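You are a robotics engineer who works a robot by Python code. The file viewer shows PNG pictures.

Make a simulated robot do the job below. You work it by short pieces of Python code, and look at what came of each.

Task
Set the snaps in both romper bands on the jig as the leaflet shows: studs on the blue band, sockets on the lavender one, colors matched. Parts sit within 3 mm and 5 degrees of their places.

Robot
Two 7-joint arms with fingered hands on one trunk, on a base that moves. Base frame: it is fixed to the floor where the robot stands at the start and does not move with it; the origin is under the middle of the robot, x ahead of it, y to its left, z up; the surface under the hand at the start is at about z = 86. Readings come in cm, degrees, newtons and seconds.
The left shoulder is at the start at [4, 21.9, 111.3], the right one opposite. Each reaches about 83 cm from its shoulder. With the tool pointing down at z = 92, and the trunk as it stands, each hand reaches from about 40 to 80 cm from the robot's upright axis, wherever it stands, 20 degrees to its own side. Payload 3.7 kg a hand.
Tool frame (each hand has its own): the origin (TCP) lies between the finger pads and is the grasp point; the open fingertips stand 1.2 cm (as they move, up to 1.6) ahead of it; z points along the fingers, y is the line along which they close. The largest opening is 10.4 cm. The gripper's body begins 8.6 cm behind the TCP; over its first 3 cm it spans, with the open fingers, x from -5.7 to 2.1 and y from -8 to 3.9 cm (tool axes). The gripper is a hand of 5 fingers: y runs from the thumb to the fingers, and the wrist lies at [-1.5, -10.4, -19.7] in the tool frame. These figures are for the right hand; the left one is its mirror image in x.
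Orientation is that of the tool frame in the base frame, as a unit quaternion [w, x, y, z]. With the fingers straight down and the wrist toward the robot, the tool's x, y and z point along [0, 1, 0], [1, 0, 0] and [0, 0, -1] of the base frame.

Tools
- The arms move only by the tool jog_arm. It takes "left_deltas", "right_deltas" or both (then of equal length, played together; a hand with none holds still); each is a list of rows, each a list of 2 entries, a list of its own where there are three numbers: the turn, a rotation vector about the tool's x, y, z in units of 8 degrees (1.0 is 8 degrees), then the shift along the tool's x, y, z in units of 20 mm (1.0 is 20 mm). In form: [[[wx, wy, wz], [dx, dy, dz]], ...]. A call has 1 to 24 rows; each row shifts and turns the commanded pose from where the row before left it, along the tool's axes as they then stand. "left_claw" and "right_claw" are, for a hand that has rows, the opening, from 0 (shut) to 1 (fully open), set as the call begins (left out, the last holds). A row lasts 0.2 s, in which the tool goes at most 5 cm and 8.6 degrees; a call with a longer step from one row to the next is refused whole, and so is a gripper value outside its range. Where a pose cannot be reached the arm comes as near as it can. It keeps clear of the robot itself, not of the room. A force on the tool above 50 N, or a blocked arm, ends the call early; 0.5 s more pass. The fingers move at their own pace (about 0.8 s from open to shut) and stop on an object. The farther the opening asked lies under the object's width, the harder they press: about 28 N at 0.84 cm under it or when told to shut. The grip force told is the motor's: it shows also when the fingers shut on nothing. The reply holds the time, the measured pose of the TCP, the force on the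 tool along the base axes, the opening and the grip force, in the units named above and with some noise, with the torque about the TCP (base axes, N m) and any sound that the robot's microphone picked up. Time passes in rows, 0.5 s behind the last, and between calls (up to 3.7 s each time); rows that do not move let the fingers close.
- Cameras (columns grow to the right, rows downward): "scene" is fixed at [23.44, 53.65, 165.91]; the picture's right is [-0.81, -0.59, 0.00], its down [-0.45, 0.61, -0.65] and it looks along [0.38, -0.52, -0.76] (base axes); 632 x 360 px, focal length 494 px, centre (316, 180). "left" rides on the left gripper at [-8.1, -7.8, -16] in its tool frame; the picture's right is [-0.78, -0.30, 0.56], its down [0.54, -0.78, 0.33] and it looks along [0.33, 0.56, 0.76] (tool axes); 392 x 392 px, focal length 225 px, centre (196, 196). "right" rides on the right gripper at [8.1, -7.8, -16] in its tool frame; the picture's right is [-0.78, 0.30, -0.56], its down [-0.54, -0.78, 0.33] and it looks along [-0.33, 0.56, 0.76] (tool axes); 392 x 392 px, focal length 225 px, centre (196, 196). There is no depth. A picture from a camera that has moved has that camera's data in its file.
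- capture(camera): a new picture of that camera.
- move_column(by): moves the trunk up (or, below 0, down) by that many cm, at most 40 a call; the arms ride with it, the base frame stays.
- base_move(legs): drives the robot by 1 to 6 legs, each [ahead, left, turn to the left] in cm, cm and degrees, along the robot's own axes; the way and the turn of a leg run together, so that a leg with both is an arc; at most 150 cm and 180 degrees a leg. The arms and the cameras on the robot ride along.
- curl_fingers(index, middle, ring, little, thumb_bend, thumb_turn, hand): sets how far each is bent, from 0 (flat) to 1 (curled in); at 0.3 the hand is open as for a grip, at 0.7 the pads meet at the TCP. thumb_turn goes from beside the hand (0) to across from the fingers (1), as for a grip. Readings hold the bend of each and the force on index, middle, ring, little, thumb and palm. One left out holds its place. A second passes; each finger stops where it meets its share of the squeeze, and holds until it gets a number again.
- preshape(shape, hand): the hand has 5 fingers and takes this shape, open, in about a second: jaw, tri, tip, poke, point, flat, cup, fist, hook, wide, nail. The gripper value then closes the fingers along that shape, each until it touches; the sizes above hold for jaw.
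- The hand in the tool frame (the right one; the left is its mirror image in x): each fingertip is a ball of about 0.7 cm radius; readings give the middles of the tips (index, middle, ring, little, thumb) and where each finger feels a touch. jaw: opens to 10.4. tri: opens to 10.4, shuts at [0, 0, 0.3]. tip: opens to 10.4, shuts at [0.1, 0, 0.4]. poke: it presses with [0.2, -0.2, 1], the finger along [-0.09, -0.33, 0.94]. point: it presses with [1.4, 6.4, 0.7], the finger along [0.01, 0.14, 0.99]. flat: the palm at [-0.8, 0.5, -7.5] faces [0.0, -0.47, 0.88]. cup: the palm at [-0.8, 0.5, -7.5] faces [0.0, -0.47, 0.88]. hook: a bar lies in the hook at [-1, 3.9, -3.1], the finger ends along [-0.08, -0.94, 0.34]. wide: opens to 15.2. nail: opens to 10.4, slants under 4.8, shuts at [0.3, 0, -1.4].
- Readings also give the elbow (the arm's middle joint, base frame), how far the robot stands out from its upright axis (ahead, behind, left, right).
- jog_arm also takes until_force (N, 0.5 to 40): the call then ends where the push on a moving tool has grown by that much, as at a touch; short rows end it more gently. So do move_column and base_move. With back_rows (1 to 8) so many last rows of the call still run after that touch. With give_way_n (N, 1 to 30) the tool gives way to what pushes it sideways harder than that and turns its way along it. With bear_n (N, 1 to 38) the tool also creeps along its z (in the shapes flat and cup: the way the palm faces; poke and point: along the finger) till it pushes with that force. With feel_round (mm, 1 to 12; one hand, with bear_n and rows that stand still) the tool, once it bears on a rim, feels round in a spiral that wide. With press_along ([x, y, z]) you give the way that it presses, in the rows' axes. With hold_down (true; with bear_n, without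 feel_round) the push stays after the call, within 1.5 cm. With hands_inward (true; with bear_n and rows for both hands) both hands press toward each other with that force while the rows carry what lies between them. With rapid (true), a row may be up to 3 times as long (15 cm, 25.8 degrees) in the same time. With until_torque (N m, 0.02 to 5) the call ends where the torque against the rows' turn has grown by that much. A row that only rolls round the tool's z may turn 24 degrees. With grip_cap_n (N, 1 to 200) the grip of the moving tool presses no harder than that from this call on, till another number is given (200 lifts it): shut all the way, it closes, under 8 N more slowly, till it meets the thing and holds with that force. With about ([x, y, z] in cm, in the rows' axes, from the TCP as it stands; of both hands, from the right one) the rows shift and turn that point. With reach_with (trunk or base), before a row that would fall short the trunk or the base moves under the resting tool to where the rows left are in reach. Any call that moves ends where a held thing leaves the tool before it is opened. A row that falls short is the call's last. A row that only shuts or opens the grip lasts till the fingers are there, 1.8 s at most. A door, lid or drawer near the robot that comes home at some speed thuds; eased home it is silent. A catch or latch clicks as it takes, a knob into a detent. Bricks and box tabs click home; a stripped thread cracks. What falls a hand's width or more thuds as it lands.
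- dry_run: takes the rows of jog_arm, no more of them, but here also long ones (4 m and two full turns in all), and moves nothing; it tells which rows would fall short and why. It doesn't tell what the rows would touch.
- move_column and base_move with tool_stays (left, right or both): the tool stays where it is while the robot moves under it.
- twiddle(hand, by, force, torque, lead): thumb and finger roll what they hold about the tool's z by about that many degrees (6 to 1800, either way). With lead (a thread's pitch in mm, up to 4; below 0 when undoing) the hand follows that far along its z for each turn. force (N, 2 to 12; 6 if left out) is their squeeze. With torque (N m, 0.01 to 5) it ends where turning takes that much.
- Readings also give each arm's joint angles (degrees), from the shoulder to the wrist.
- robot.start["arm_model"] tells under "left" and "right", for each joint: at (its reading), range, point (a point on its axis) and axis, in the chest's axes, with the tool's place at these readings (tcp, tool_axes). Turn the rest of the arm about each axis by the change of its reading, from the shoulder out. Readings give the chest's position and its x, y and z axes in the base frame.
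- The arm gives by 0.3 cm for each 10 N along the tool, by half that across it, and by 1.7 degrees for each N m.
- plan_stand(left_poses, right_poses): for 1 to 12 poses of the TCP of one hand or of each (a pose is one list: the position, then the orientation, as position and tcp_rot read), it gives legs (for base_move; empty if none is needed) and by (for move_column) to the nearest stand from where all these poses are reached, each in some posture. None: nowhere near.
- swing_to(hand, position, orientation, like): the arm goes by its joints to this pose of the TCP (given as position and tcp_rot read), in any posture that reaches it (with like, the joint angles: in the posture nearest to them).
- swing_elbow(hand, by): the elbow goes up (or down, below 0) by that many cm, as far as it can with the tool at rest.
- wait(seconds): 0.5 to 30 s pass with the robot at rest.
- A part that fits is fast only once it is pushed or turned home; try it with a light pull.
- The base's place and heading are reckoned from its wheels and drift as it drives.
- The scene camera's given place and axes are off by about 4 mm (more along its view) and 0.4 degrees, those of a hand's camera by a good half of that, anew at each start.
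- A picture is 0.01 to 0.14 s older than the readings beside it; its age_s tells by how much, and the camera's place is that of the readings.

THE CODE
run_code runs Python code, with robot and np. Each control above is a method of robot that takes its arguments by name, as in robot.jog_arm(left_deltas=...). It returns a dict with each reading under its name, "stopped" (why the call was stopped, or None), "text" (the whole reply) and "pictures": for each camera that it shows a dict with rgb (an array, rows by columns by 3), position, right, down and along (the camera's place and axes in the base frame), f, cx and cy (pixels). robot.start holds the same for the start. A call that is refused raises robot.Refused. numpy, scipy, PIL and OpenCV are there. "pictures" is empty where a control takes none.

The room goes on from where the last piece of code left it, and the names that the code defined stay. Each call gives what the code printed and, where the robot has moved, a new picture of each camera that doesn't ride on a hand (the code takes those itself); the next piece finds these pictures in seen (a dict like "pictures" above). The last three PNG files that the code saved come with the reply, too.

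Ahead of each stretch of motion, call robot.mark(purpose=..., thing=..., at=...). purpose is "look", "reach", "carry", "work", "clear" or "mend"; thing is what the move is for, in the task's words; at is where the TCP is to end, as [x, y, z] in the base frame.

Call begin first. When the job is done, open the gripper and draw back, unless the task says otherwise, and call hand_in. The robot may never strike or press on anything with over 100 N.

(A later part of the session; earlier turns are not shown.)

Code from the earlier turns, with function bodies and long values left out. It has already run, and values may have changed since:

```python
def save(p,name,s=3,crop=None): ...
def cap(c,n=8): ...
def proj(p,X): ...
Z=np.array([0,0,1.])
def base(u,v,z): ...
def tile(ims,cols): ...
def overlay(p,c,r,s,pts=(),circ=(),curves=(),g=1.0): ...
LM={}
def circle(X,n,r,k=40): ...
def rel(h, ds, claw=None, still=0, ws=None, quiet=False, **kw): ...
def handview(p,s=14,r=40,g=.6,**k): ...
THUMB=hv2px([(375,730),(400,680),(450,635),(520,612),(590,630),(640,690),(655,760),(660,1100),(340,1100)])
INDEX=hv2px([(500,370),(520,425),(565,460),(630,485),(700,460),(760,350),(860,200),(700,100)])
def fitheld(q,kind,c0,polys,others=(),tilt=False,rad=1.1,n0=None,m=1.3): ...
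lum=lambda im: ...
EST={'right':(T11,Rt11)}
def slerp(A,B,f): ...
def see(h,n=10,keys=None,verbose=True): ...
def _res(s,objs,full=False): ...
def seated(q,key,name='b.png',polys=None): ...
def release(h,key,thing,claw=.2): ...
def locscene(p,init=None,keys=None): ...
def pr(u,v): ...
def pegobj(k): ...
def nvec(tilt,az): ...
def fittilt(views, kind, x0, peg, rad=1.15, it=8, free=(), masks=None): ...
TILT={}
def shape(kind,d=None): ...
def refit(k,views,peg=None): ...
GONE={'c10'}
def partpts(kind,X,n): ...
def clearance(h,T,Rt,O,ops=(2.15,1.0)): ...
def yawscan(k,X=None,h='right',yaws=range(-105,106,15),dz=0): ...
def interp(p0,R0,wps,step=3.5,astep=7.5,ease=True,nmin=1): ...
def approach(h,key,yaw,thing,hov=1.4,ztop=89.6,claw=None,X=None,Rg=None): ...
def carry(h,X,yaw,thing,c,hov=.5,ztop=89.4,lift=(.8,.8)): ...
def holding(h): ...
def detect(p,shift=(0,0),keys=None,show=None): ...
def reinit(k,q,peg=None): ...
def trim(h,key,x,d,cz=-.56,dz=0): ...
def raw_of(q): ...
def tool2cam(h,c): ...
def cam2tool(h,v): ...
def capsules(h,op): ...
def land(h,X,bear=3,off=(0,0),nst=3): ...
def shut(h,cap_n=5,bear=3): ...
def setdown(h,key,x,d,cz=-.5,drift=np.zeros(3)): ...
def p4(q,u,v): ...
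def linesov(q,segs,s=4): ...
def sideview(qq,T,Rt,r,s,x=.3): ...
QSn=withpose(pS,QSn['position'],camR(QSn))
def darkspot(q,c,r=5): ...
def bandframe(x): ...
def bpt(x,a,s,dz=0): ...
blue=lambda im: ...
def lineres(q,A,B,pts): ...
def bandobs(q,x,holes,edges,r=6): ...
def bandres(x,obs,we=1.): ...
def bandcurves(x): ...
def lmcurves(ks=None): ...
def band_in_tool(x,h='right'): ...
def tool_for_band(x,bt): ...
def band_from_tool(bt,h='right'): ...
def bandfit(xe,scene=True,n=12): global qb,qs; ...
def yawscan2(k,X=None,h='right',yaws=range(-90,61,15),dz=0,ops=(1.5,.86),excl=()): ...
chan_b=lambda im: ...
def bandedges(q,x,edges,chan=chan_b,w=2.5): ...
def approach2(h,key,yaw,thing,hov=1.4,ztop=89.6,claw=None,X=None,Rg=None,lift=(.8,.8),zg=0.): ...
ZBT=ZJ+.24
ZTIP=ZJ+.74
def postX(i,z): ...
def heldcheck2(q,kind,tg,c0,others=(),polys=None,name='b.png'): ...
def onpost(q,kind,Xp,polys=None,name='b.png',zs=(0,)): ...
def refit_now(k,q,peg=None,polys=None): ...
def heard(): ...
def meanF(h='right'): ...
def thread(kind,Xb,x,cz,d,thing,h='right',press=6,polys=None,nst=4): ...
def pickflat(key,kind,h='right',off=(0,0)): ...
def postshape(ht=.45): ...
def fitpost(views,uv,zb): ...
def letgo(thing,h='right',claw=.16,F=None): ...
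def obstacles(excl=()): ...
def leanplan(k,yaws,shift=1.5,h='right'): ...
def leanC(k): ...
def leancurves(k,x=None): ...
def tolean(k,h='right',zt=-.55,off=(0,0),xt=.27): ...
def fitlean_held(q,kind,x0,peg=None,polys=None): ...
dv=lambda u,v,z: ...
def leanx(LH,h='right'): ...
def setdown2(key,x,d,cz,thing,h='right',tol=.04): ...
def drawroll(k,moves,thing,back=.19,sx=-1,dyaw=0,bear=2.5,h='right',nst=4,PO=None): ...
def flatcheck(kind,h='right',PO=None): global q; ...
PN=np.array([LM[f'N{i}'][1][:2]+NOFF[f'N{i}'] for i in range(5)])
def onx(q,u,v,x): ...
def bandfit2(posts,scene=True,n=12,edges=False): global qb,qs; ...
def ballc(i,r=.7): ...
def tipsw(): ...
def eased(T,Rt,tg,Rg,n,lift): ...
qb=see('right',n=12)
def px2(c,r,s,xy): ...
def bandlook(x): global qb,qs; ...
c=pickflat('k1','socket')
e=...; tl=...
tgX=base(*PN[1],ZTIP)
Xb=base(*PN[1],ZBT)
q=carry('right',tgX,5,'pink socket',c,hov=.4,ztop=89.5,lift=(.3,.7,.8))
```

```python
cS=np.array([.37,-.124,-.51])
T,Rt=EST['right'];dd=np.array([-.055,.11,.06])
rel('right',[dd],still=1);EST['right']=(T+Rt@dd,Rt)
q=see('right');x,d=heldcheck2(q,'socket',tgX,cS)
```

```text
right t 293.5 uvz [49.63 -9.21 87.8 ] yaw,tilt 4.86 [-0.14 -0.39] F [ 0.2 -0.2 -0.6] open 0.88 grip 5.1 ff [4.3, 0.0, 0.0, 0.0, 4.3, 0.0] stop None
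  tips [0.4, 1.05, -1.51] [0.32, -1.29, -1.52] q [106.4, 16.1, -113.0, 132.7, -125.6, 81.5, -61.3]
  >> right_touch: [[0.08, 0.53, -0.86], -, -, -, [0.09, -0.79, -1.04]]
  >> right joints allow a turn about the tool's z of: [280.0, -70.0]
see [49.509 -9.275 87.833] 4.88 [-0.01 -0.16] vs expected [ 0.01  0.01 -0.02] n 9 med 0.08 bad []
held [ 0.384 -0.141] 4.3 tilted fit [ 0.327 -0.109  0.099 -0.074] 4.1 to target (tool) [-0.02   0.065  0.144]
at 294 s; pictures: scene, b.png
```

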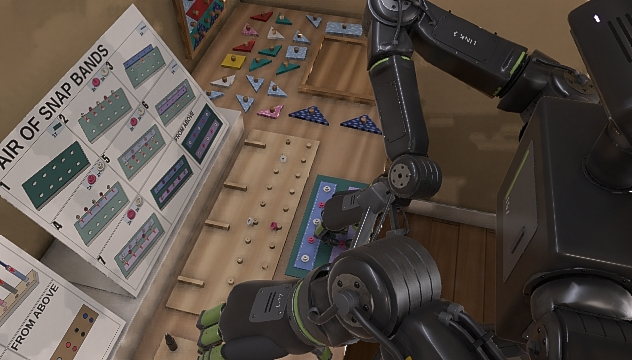

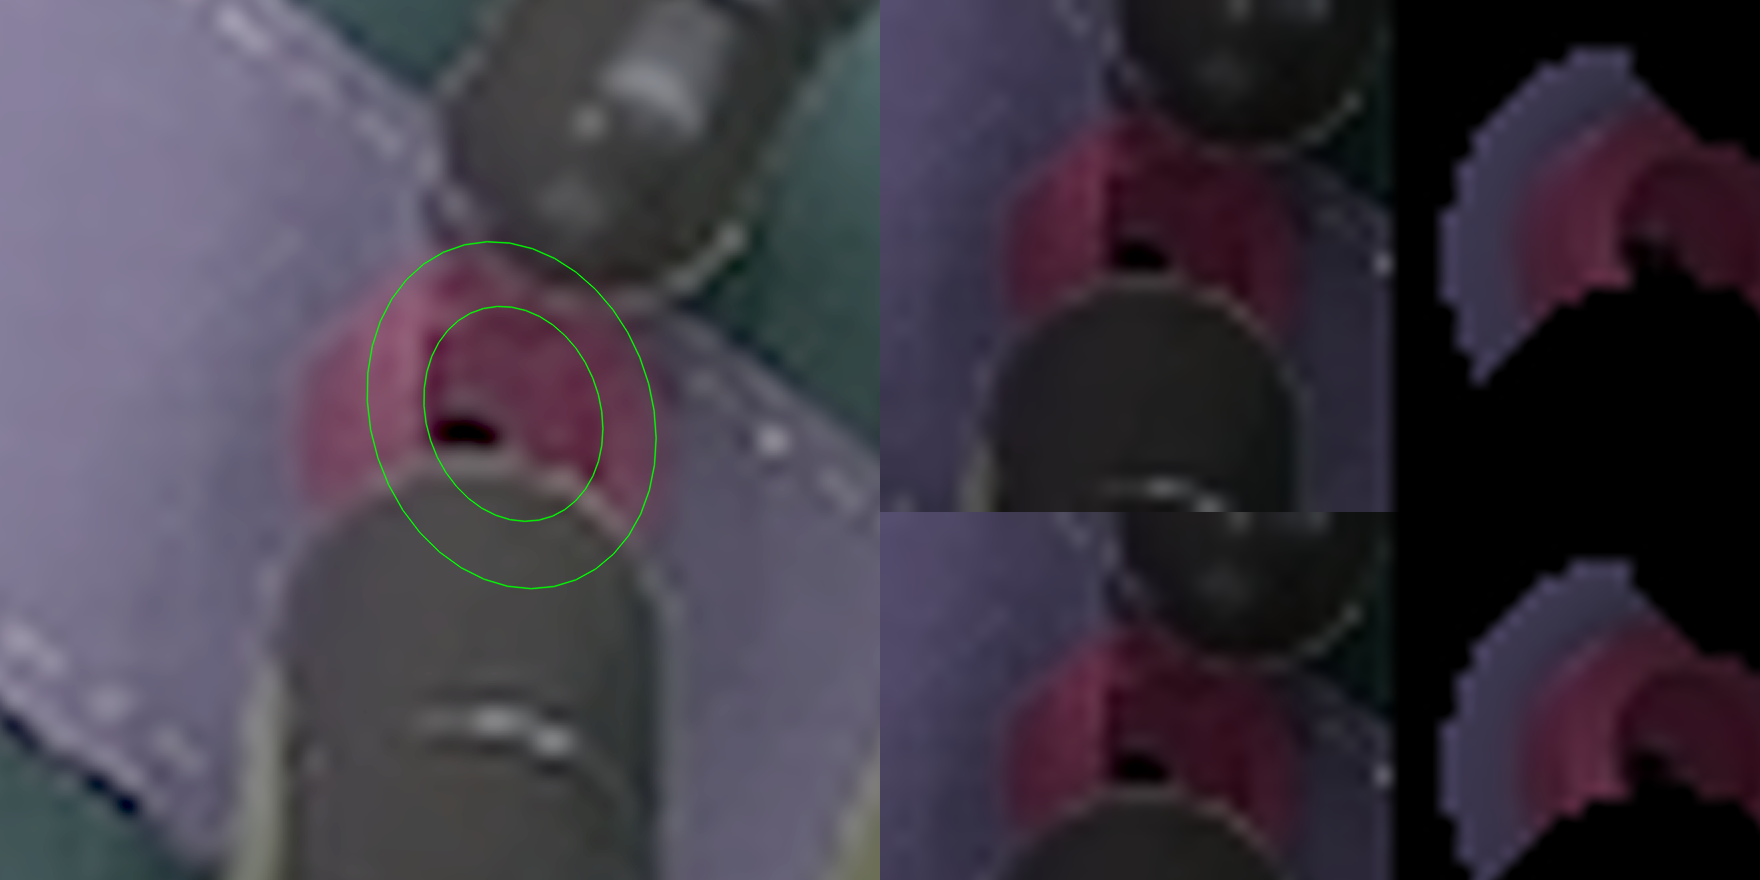

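```python
x,d=thread('socket',Xb,x,cS[2],np.array([-.01,.05,.14]),'pink socket',nst=5,press=9)
```

```text
right t 295.2 uvz [49.55 -9.21 87.39] yaw,tilt 4.86 [-0.12 -0.23] F [-0.1  0.   0. ] open 0.81 grip 4.9 ff [4.9, 0.2, 0.0, 0.1, 4.7, 0.0] stop None
  tips [0.32, 0.95, -1.39] [0.32, -1.29, -1.52] q [105.8, 16.0, -113.6, 132.5, -126.5, 81.4, -61.0]
  >> right_touch: [[0.16, 0.52, -0.96], -, -, -, [0.15, -0.81, -1.04]]
  >> right joints allow a turn about the tool's z of: [270.0, -70.0]
[-0.14  0.03  0.06]
see [49.537 -9.284 87.392] 4.77 [-0.17 -0.21] vs expected [ 0.03 -0.01 -0.44] n 9 med 0.06 bad []
bottom over band 0.204
right t 296.4 uvz [49.54 -9.19 87.26] yaw,tilt 4.8 [ 0.14 -0.18] F [0.3 0.8 4.8] open 0.95 grip 4.6 ff [6.0, 0.0, 0.1, 0.0, 6.7, 0.0] stop None
  tips [0.24, 1.13, -1.41] [0.2, -1.32, -1.49] q [105.4, 15.8, -113.9, 132.4, -127.1, 81.4, -60.8]
  >> right_touch: [[-0.02, 0.5, -0.9], -, -, -, [0.1, -0.77, -1.12]]
  >> right joints allow a turn about the tool's z of: [270.0, -70.0]
  >> heard: snap
[-0.43 -0.38  6.56]
see [49.531 -9.207 87.198] 4.76 [ 0.15 -0.19] vs expected [-0.01  0.08 -0.19] n 9 med 0.08 bad []
bottom over band 0.011 ['heard: snap']
at 297 s; pictures: scene, b.png
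```

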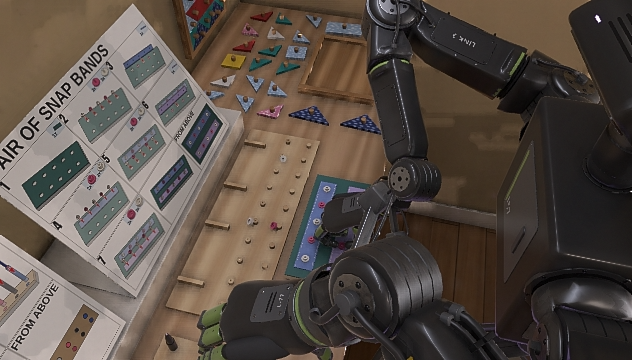

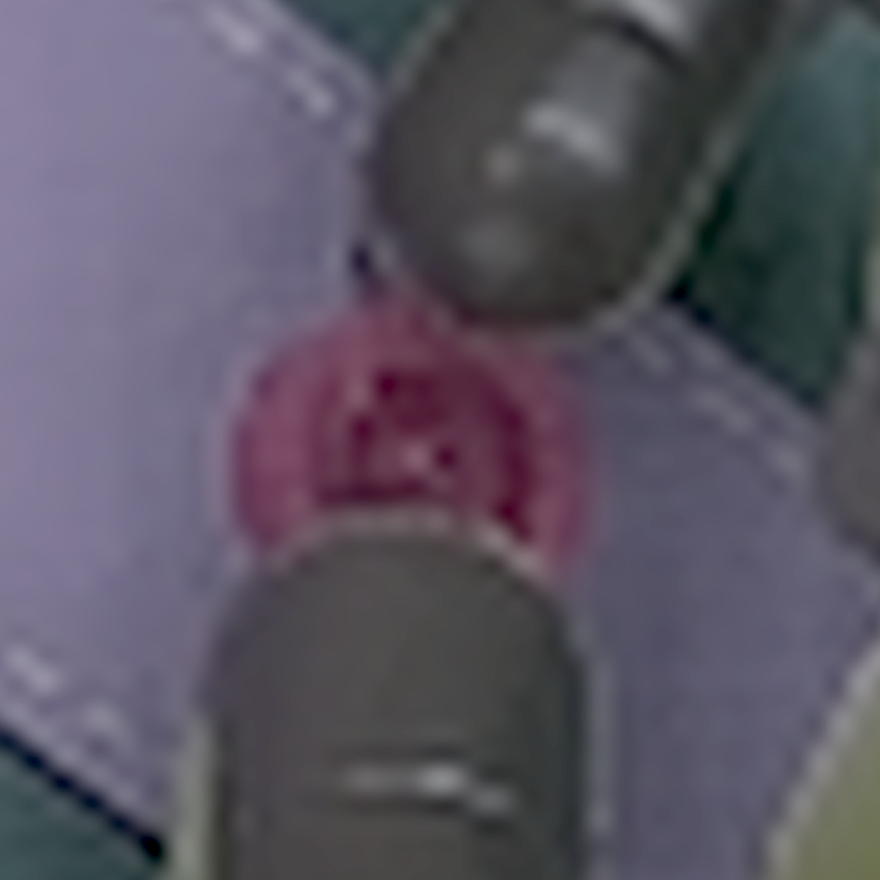

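```python
q=see('right',n=14);T,Rt=EST['right'];cz=T[2]-ZBT
c0=Rt.T@(Xb-T);print(c0)
for dz in(0,-.1,-.2):
    x1,e1,v1=fitheld(q,'socket',(c0[0],c0[1],cz+dz),[THUMB,INDEX]);x2,e2,v2=fitheld(q,'socket',(c0[0],c0[1],cz+dz),[THUMB,INDEX],tilt=True);print(dz,x1.round(3),round(e1,1),x2.round(3),round(e2,1))
cs=[(circle(Xb+Z*.55,Z,.71),(0,255,0)),(circle(Xb+Z*.55,Z,.44),(0,255,0)),(circle(Xb,Z,.71),(255,255,0))]
ps=cap('scene',10);qs=dict(QSn);qs['rgb']=ps['rgb']
save(tile([handview(q,s=20,r=22,g=.5),handview(q,s=20,r=22,curves=cs,pts=[(base(*PN[1],ZTIP),(0,255,255))],g=.5),overlay(qs,proj(qs,Xb),22,20,g=.6),v2],2),'b.png',1)
```

```text
see [49.528 -9.206 87.201] 4.76 [ 0.15 -0.19] vs expected [-0.  0.  0.] n 9 med 0.08 bad []
[ 0.29532364 -0.10070347 -0.4979067 ]
0 [ 0.254 -0.089] 3.9 [ 0.241 -0.078  0.02  -0.042] 3.9
-0.1 [ 0.304 -0.141] 3.8 [ 0.301 -0.137  0.013 -0.005] 3.8
-0.2 [ 0.356 -0.19 ] 3.8 [ 0.342 -0.182  0.038 -0.052] 3.8
at 297 s; pictures: none, as the robot has not moved
```

```python
save(tile([handview(q,s=20,r=22,g=.5),handview(q,s=20,r=22,curves=cs,pts=[(base(*PN[1],ZTIP),(0,255,255))],g=.5),overlay(qs,proj(qs,Xb),22,20,g=.6),v2[:880,:880]],2),'b.png',1)
```

```text
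at 297 s; pictures: b.png
```

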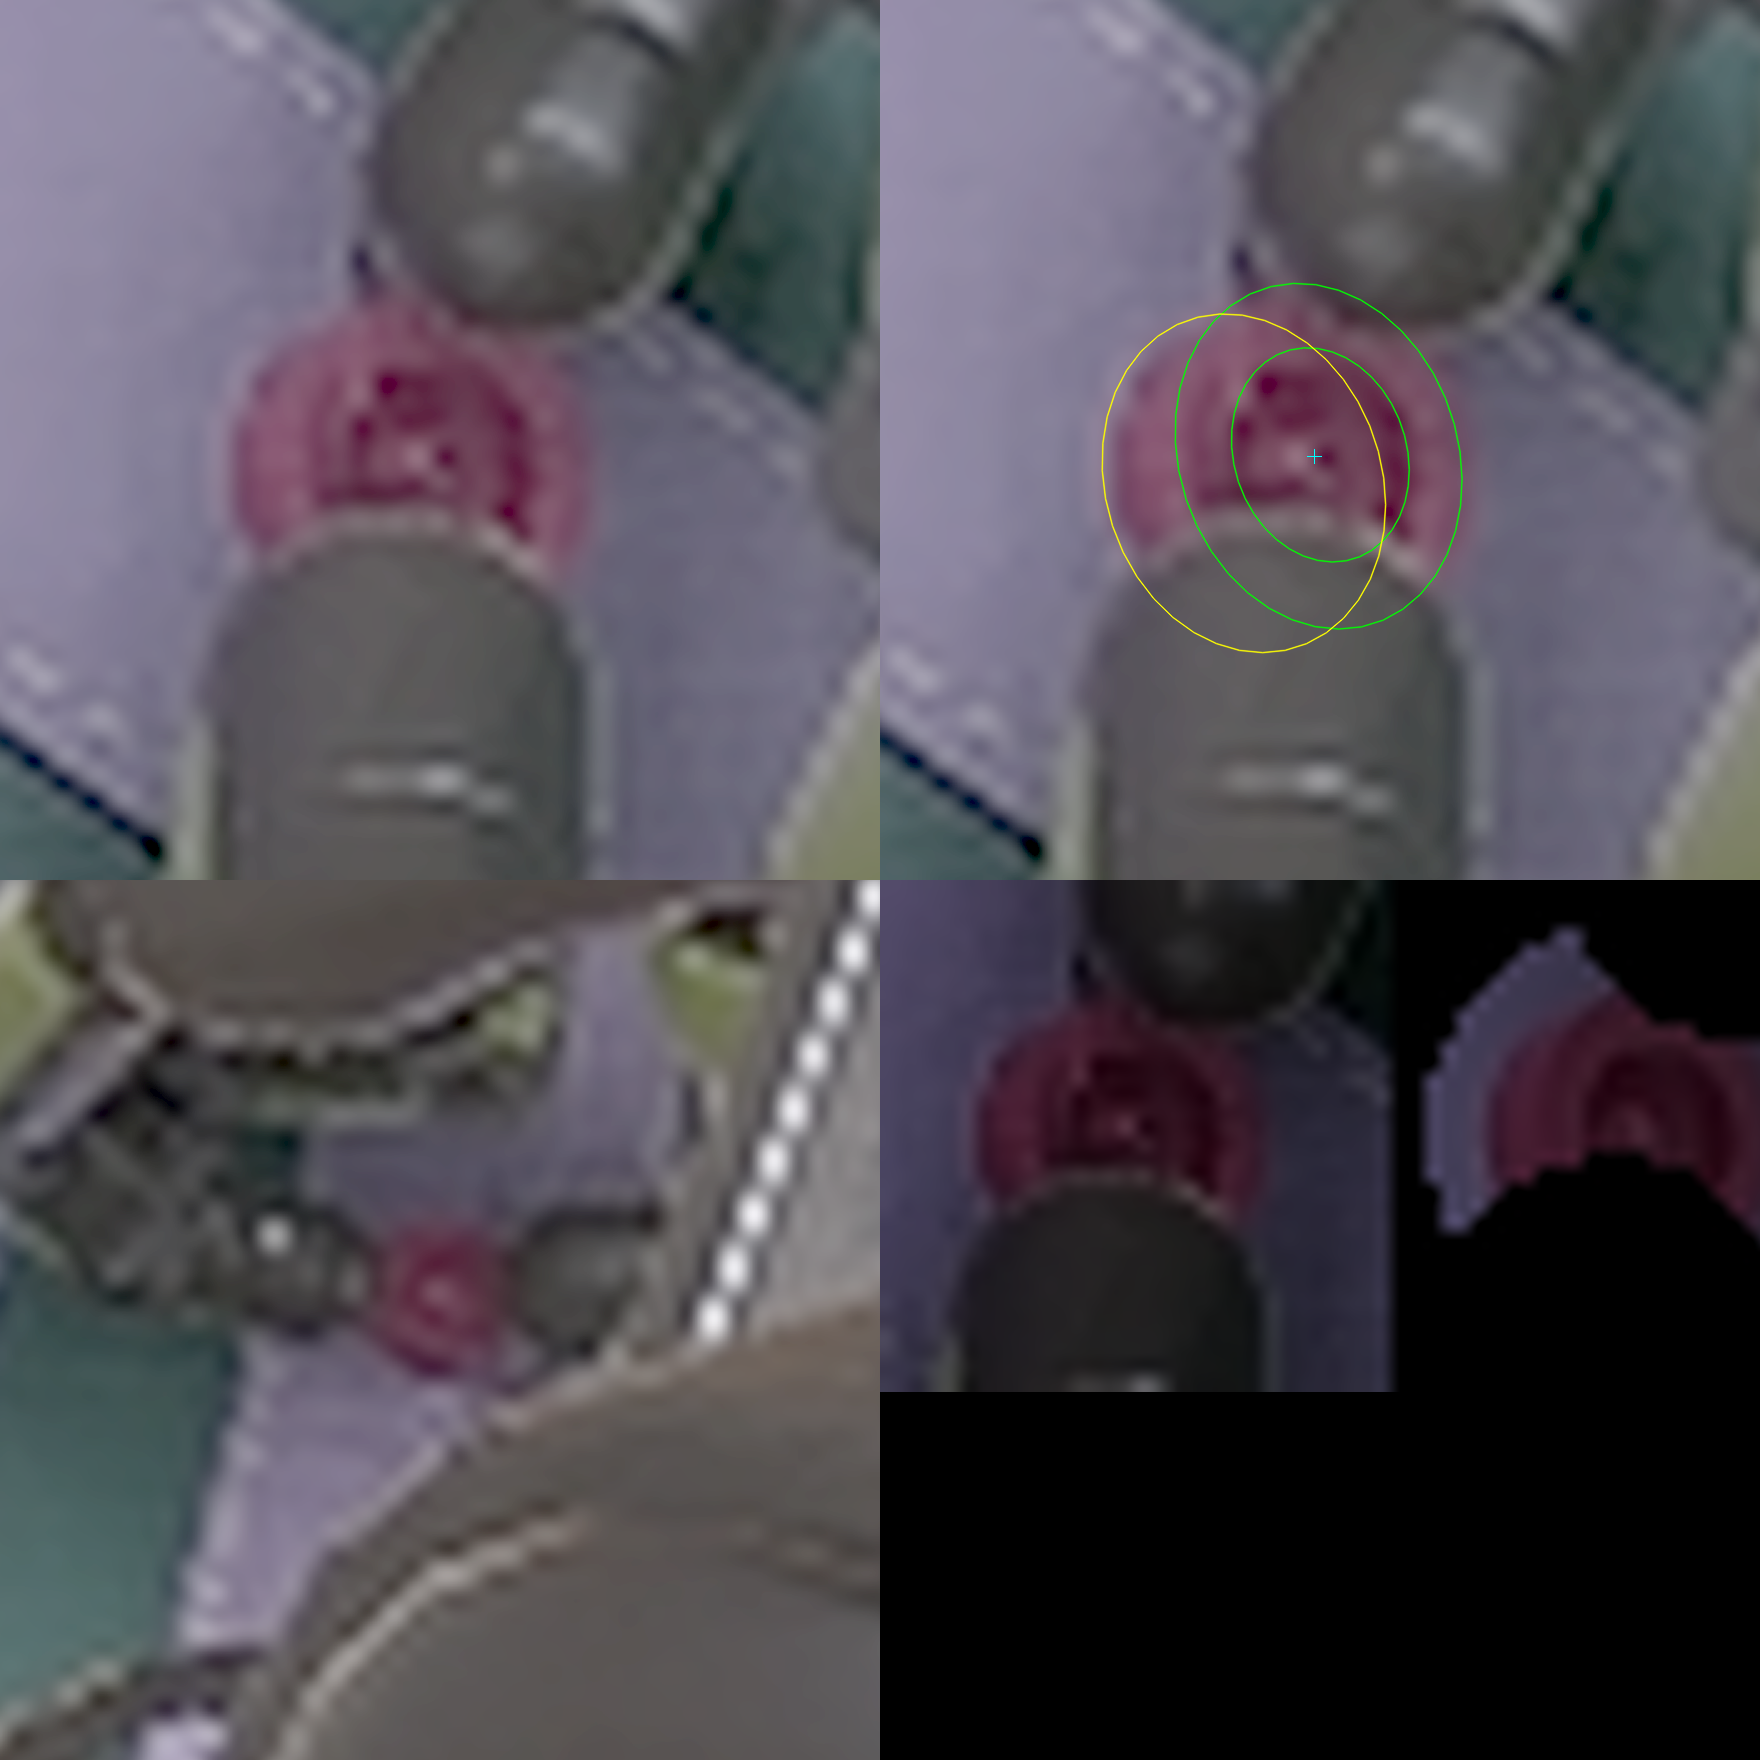

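```python
LM['K1']=['socket',np.array([*PN[1],ZBT])]
yawscan2('k11',ops=(1.9,1.0),yaws=range(-10,26,5))
```

```text
k11  -10:-0.13(p0) -5:0.01(p0) 0:0.15(p0) 5:0.26 10:0.09(q0) 15:-0.03(q0) 20:-0.17(q0) 25:-0.21(q0)
at 297 s; pictures: none, as the robot has not moved
```

```python
letgo('pink socket',claw=.17)
q=approach2('right','k11',4,'white socket',hov=1.5,ztop=89.5,claw=.17,lift=(.8,))
xx=refit_now('k11',q)
```

```text
right t 300.9 uvz [63.98  5.2  87.6 ] yaw,tilt 3.78 [0.03 0.16] F [ 0.3 -0.   0.6] open 1.85 grip 0.1 ff [0.0, 0.0, 0.0, 0.0, 0.1, 0.0] stop None
  tips [0.32, 1.65, -1.38] [0.27, -1.66, -1.47] q [93.5, -4.2, -101.8, 82.7, -122.8, 75.9, -89.1]
  >> right joints allow a turn about the tool's z of: [50.0, -60.0]
see [63.977  5.232 87.481] 3.78 [-0.05  0.09] vs expected [ 0.09 -0.07 -0.13] n 3 med 0.04 bad []
part in tool [ 0.35 -0.23  0.87]
k11 [63.72  5.57] now [63.73  5.57] 6.0
at 301 s; pictures: scene, a.png
```

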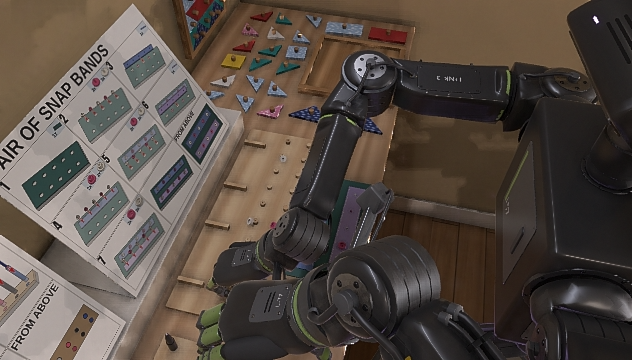

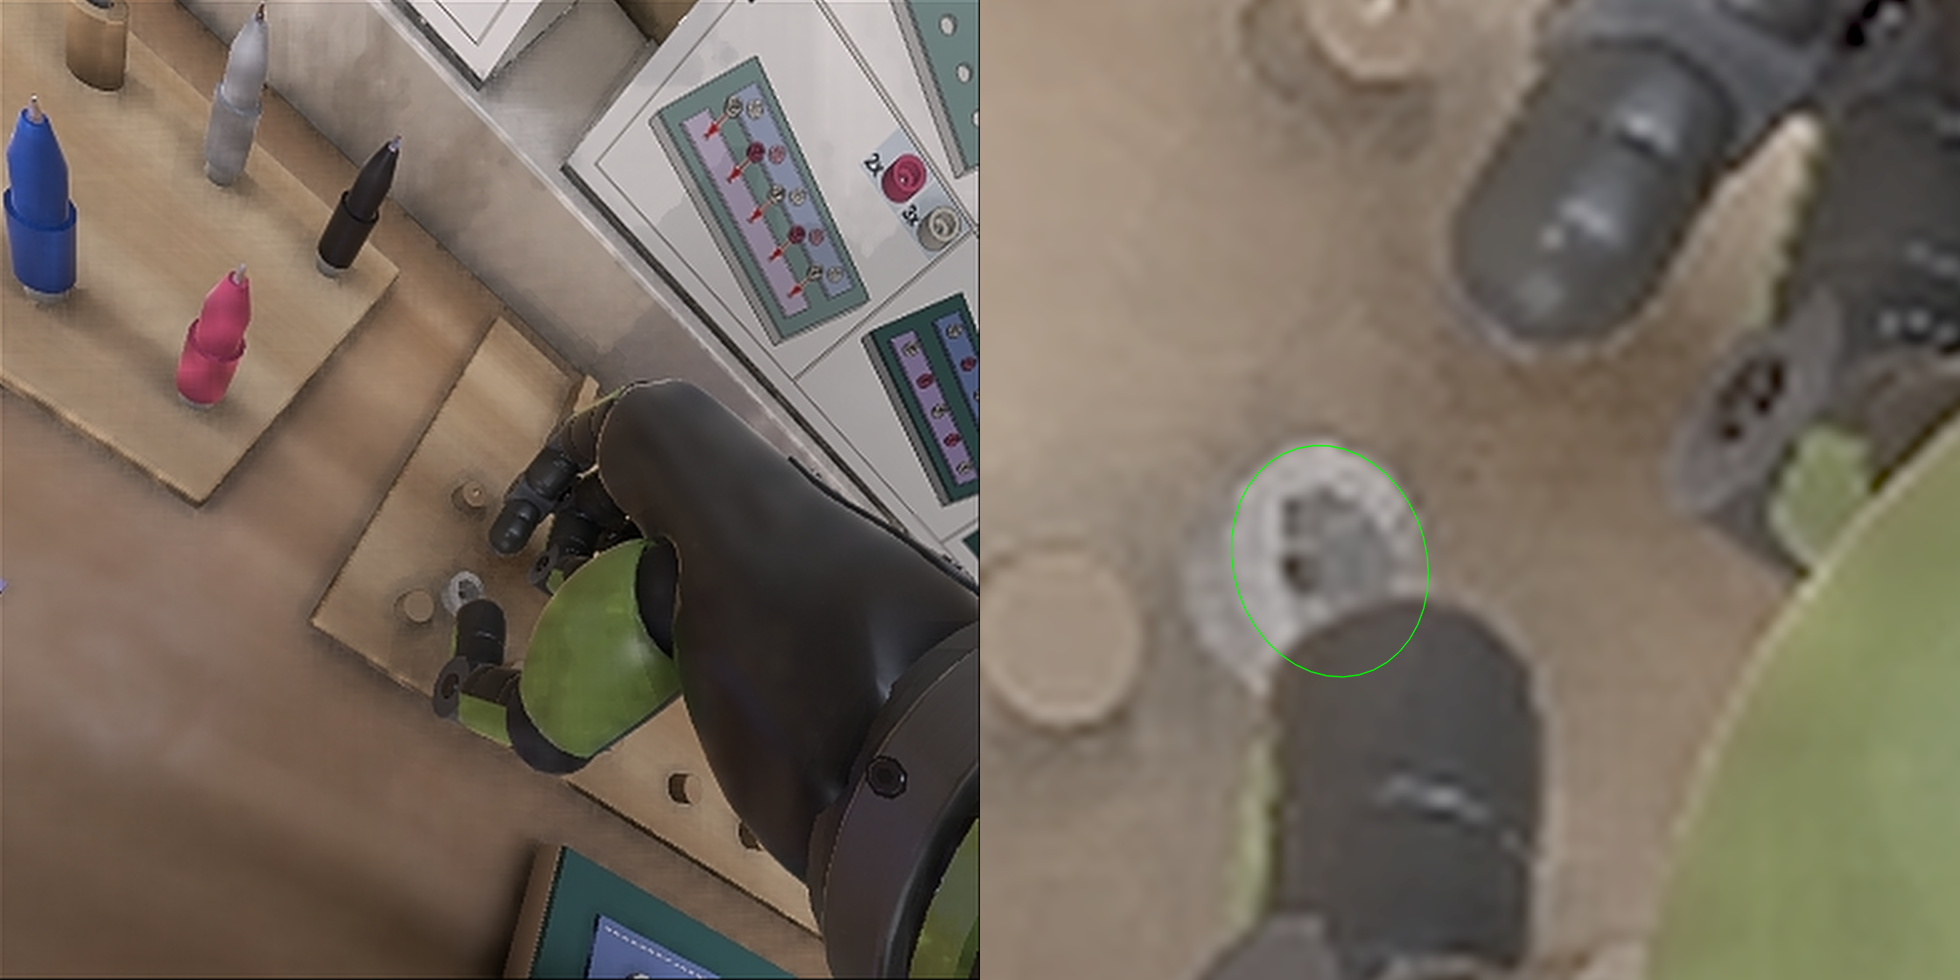

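```python
c=pickflat('k11','socket',off=(-.04,.03));print(c)
```

```text
right t 302.3 uvz [63.98  5.24 86.06] yaw,tilt 3.72 [0.19 0.13] F [ 0.2 -1.7  4.5] open 1.86 grip 0.0 ff [4.0, 0.0, 0.0, 0.0, 0.4, 0.1] stop None
  tips [0.32, 1.65, -1.38] [0.27, -1.66, -1.47] q [92.1, -4.6, -103.1, 82.2, -124.4, 74.9, -88.0]
  >> right_touch: [[0.62, 1.56, -0.69], -, -, -, [0.29, -1.68, -0.68]]
  >> right joints allow a turn about the tool's z of: [50.0, -60.0]
few landmarks ['q0']
see [63.924  5.185 85.976] 3.74 [0.2  0.18] vs expected [ 0.01 -0.08 -0.14] n 0 med None bad []
part in tool [ 0.4  -0.17 -0.64]
right t 303.8 uvz [63.99  5.28 86.11] yaw,tilt 3.78 [0.19 0.13] F [ 0.3 -0.6  4.1] open 1.03 grip 5.3 ff [6.0, 0.1, 0.0, 0.1, 4.5, 0.0] stop None
  tips [0.27, 1.12, -1.44] [0.34, -1.38, -1.6] q [92.2, -4.6, -103.1, 82.2, -124.3, 74.9, -88.2]
  >> right_touch: [[0.36, 0.92, -0.9], -, -, -, [0.25, -0.87, -1.19]]
  >> right joints allow a turn about the tool's z of: [50.0, -60.0]
few landmarks []
see [63.926  5.234 86.018] 3.85 [0.15 0.18] vs expected [0.   0.05 0.04] n 0 med None bad []
holding True [ 0.359 -0.118] -0.595 4.9
[ 0.3586264  -0.11775188 -0.5749187 ]
at 304 s; pictures: scene, a.png, c.png
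```

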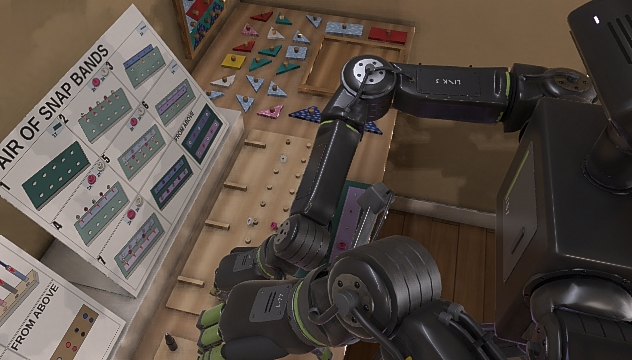

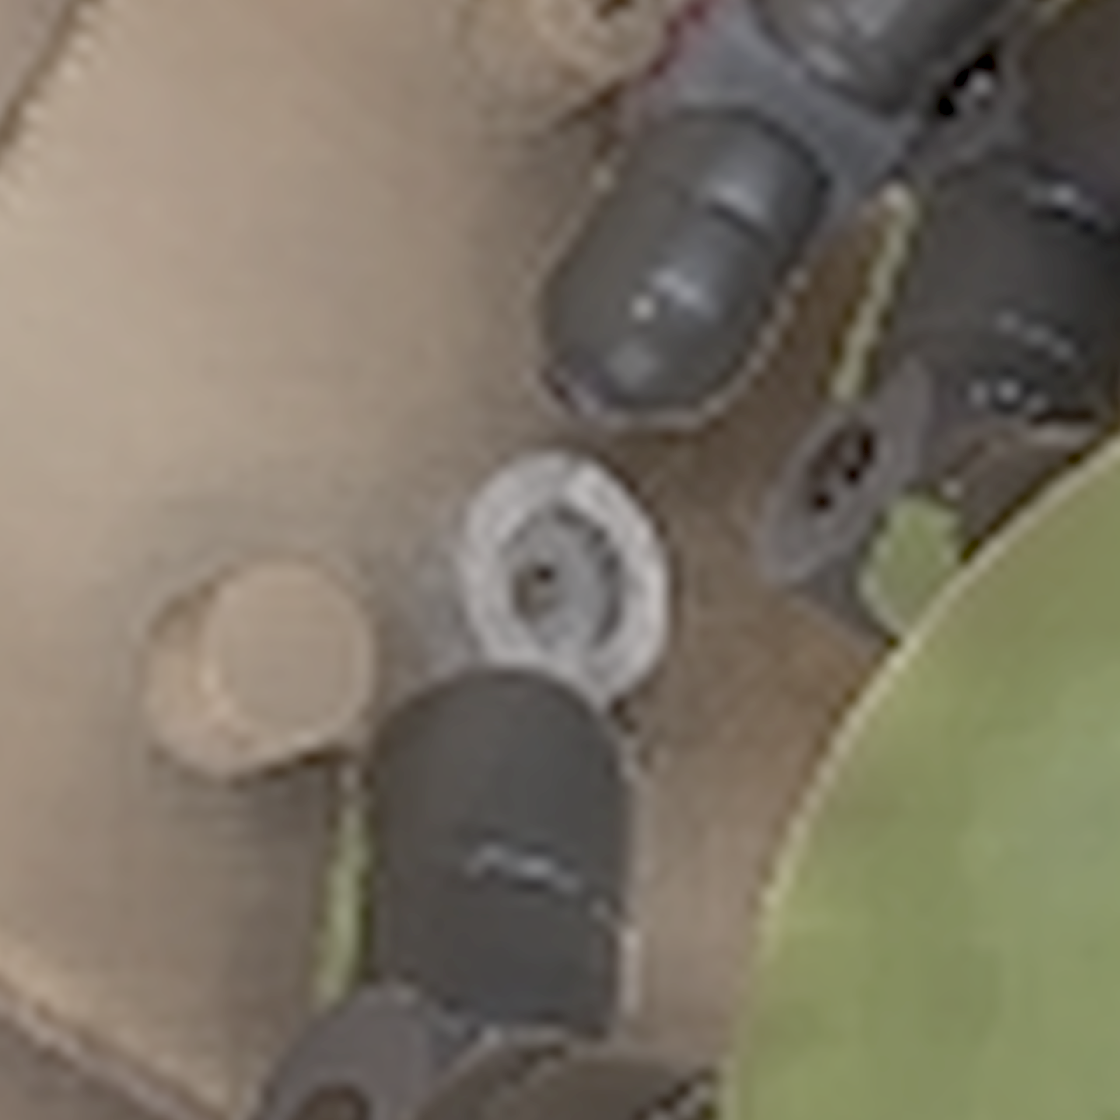

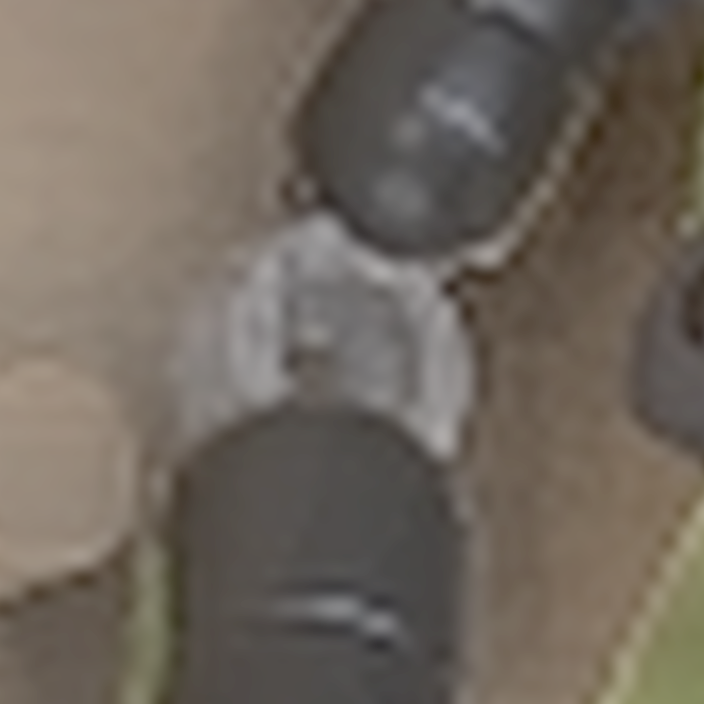

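```python
GONE.add('k11')
cS=np.array([c[0],c[1],-.52])
tgX=base(*PN[0],ZTIP);Xb=base(*PN[0],ZBT)
q=carry('right',tgX,-20,'white socket',cS,hov=.35,ztop=89.5,lift=(.3,.7,.8))
x,d=heldcheck2(q,'socket',tgX,cS)
```

```text
right t 306.3 uvz [49.47 -5.05 88.05] yaw,tilt -19.92 [-0.3   0.12] F [-0.4  0.5 -0.9] open 0.94 grip 5.3 ff [3.7, 0.0, 0.0, 0.1, 3.6, 0.0] stop None
  tips [0.39, 1.12, -1.44] [0.34, -1.38, -1.6] q [96.3, 3.1, -102.1, 119.5, -115.8, 103.3, -44.3]
  >> right_touch: [[0.12, 0.56, -0.87], -, -, -, [0.3, -0.83, -1.1]]
  >> right joints allow a turn about the tool's z of: [250.0, -90.0]
see [49.364 -5.131 88.059] -19.96 [-0.36  0.13] vs expected [-0.09 -0.06  0.03] n 10 med 0.07 bad []
held [ 0.392 -0.126] 4.3 tilted fit [ 0.365 -0.111  0.071 -0.03 ] 4.1 to target (tool) [0.056 0.075 0.382]
at 306 s; pictures: scene, b.png
```

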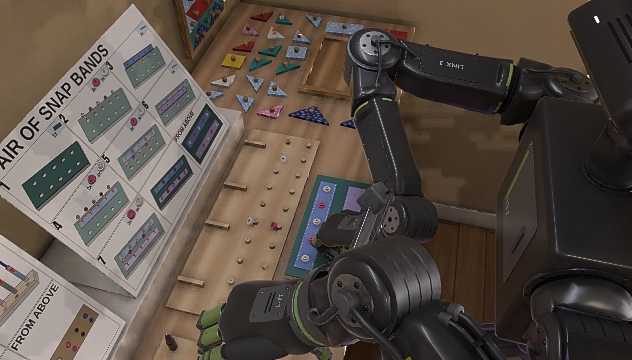

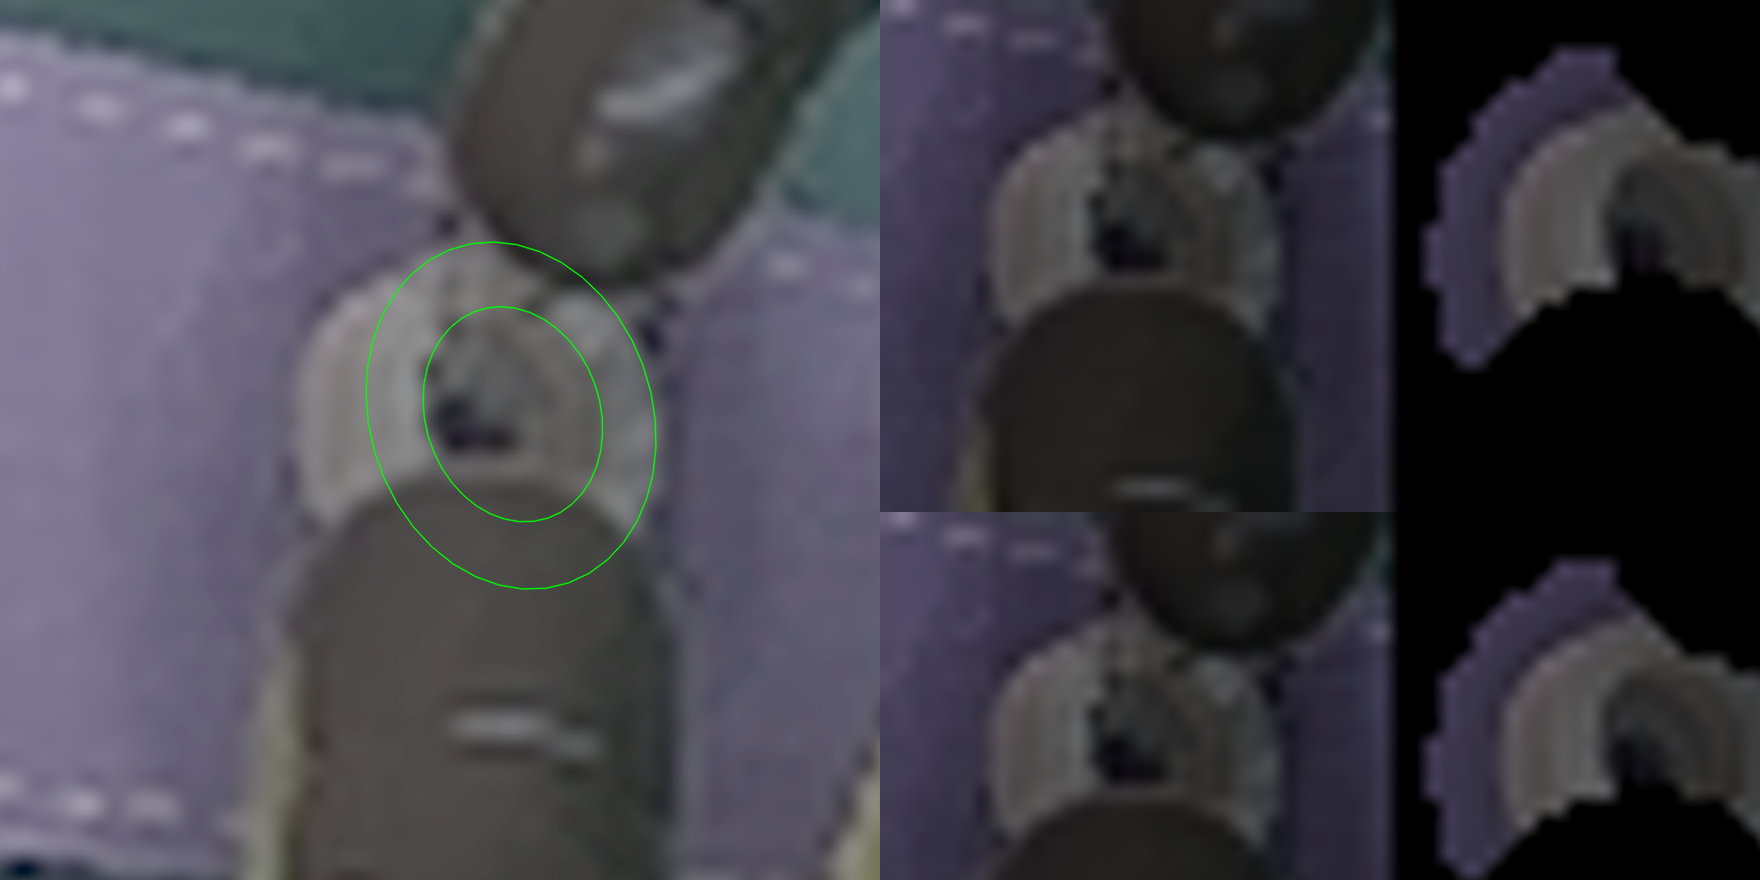

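```python
x,d=thread('socket',Xb,x,cS[2],np.array([.045,.055,.3]),'white socket',nst=6,press=9)
```

```text
right t 308.1 uvz [49.59 -5.13 87.44] yaw,tilt -19.92 [-0.3   0.12] F [-0.  -0.3  0.4] open 0.94 grip 4.9 ff [3.6, 0.0, 0.0, 0.0, 3.6, 0.1] stop None
  tips [0.39, 1.12, -1.44] [0.34, -1.38, -1.6] q [95.7, 3.0, -103.0, 119.0, -116.7, 102.7, -44.4]
  >> right_touch: [[0.07, 0.52, -0.87], -, -, -, [0.33, -0.74, -1.08]]
  >> right joints allow a turn about the tool's z of: [250.0, -90.0]
[ 0.06 -0.17  0.03]
see [49.511 -5.105 87.314] -19.94 [-0.35  0.1 ] vs expected [ 0.15  0.03 -0.74] n 11 med 0.04 bad []
bottom over band 0.137
right t 309.3 uvz [49.59 -5.13 87.12] yaw,tilt -20.08 [-0.09  0.21] F [-0.5 -1.   8.3] open 1.0 grip 5.1 ff [8.7, 0.0, 0.0, 0.1, 6.9, 0.0] stop None
  tips [0.4, 1.1, -1.57] [0.33, -1.4, -1.48] q [95.5, 2.9, -103.4, 119.0, -117.2, 102.6, -44.0]
  >> right_touch: [[0.42, 0.93, -0.91], -, -, -, [0.3, -0.86, -1.18]]
  >> right joints allow a turn about the tool's z of: [250.0, -90.0]
  >> heard: snap
[ 0.08 -0.89  7.04]
see [49.507 -5.141 87.136] -19.95 [-0.05  0.18] vs expected [-0.   -0.04 -0.18] n 12 med 0.07 bad []
bottom over band -0.041 ['heard: snap']
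at 309 s; pictures: scene, b.png
```

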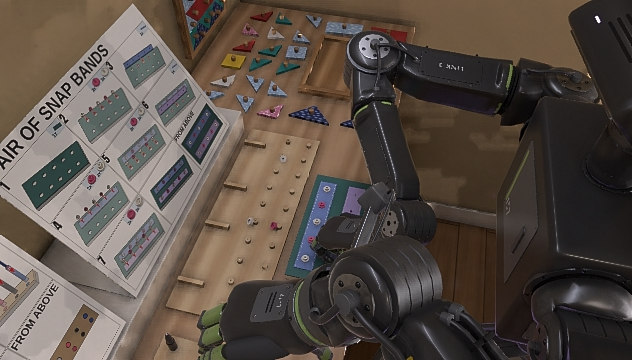

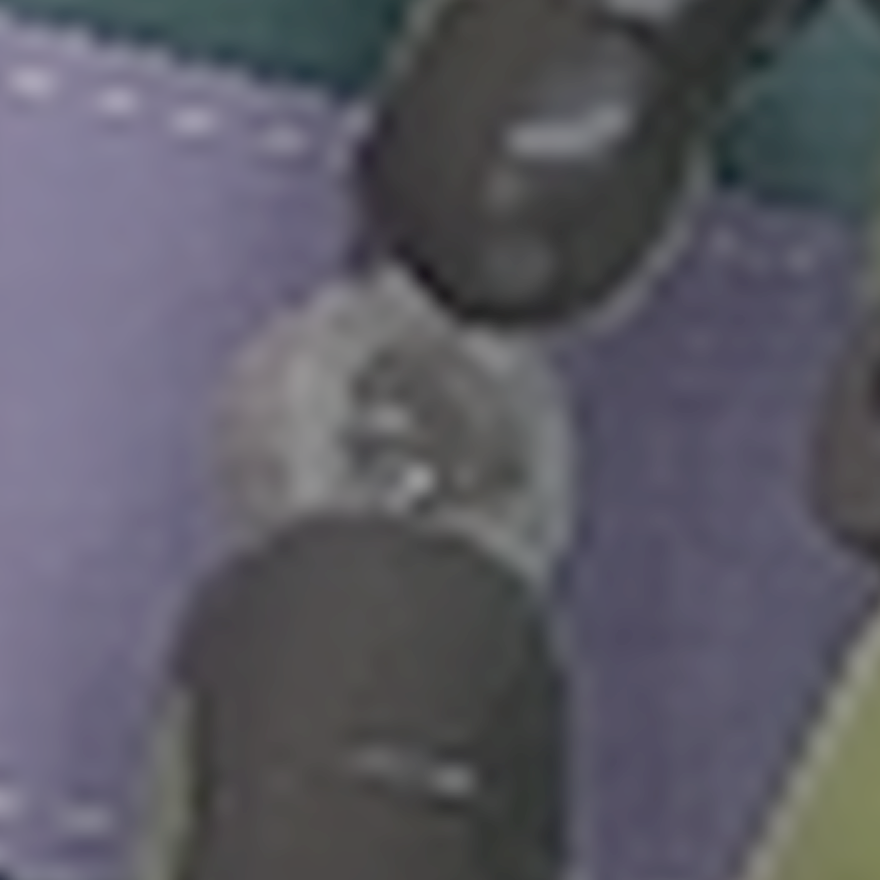

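```python
LM['K0']=['socket',np.array([*PN[0],ZBT])]
leanplan('k5',(-80,-74,-67,-60,-52))
leanplan('k16',(-75,-68,-62,-56,-50))
leanplan('k9',(10,15,21,26,32))
```

```text
k5 pinch [ 67.87 -10.63  87.15] peg dist 1.0 flat [ 68.33 -10.44  86.61] ideal -67.2
  yaw -80 0.15 q3 -0.12 q3 every row is in reach
  yaw -74 0.2 q3 -0.3 q3 every row is in reach
  yaw -67 0.42 q3 -0.22 q3 every row is in reach
  yaw -60 0.4 q4 0.0 q3 every row is in reach
  yaw -52 0.31 q4 0.36 q3 every row is in reach
k16 pinch [ 63.16 -10.74  87.18] peg dist 1.05 flat [ 63.46 -10.26  86.61] ideal -61.4
  yaw -75 0.43 p3 -0.18 p3 every row is in reach
  yaw -68 0.43 p4 -0.17 p3 every row is in reach
  yaw -62 0.35 p4 -0.08 p3 every row is in reach
  yaw -56 0.28 p4 0.13 p3 every row is in reach
  yaw -50 0.2 p4 0.41 p3 every row is in reach
k9 pinch [ 66.43 -28.12  87.11] peg dist 0.98 flat [ 66.26 -27.62  86.61] ideal 21.4
  yaw 10 0.37 q8 -0.02 p8 every row is in reach
  yaw 15 0.41 p8 -0.08 p8 every row is in reach
  yaw 21 0.48 q8 -0.06 p8 every row is in reach
  yaw 26 0.42 q8 0.04 p8 every row is in reach
  yaw 32 0.35 q8 0.27 p8 every row is in reach
at 309 s; pictures: scene
```

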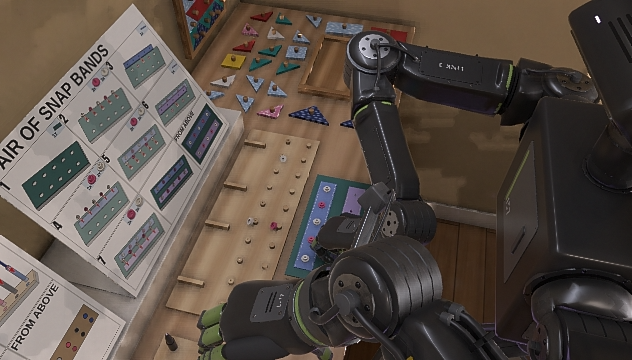

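```python
letgo('white socket',claw=.18)
Xp=leanC('k5')-Z*.1
q=approach2('right','k5',-67,'white socket',hov=1.4,ztop=89.5,claw=.18,lift=(.8,),X=Xp)
x5,v=fitlean_held(q,'socket',TILT['k5'][1],'q4',[THUMB+[-2,4],INDEX+[2,-4]])
x16,e,v2=fittilt([q],'socket',TILT['k16'][1],'p4');print(x16.round(2),e)
save(tile([handview(q,s=14,r=35,curves=leancurves('k5')),handview(q,s=14,r=35,curves=leancurves('k5',x5))],2),'b.png',1)
```

```text
right t 313.1 uvz [ 67.74 -10.74  88.09] yaw,tilt -66.78 [-0.12  0.11] F [ 0.4 -0.6  0. ] open 1.94 grip 0.1 ff [0.1, 0.0, 0.0, 0.0, 0.0, 0.0] stop None
  tips [0.34, 1.58, -1.4] [0.28, -1.79, -1.44] q [95.1, -0.3, -105.2, 69.9, -105.7, 104.0, -45.4]
  >> right joints allow a turn about the tool's z of: [50.0, -120.0]
see [ 67.603 -10.721  88.052] -66.75 [-0.04 -0.01] vs expected [-0.07  0.14  0.  ] n 3 med 0.09 bad []
part in tool [0.28 0.02 0.9 ]
lean fit [ 67.7  -10.72   0.5   47.82  24.37] 5.5
Traceback (most recent call last):
  File "code232", line 5, in <module>
    x16,e,v2=fittilt([q],'socket',TILT['k16'][1],'p4');print(x16.round(2),e)
             ~~~~~~~^^^^^^^^^^^^^^^^^^^^^^^^^^^^^^^^^^
  File "code44", line 9, in fittilt
    x,e=gn(lambda x:np.concatenate([pt.res(ob(x)) for pt in pts]),list(x0)+[DIM[kind][k] for k in free],[.03,.03,.03,2.5,3]+[.025]*len(free),it,lambda x:[pt.reweight(ob(x)) for pt in pts])
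        ~~^^^^^^^^^^^^^^^^^^^^^^^^^^^^^^^^^^^^^^^^^^^^^^^^^^^^^^^^^^^^^^^^^^^^^^^^^^^^^^^^^^^^^^^^^^^^^^^^^^^^^^^^^^^^^^^^^^^^^^^^^^^^^^^^^^^^^^^^^^^^^^^^^^^^^^^^^^^^^^^^^^^^^^^^^^^^^^^^^^
  File "code14", line 71, in gn
    r=f(x);J=np.stack([(f(x+np.eye(len(x))[k]*steps[k])-f(x-np.eye(len(x))[k]*steps[k]))/2 for k in range(len(x))],1)
  File "code44", line 9, in <lambda>
    x,e=gn(lambda x:np.concatenate([pt.res(ob(x)) for pt in pts]),list(x0)+[DIM[kind][k] for k in free],[.03,.03,.03,2.5,3]+[.025]*len(free),it,lambda x:[pt.reweight(ob(x)) for pt in pts])
                    ~~~~~~~~~~~~~~^^^^^^^^^^^^^^^^^^^^^^^^^^^^^^^
ValueError: need at least one array to concatenate
at 313 s; pictures: scene, a.png
```

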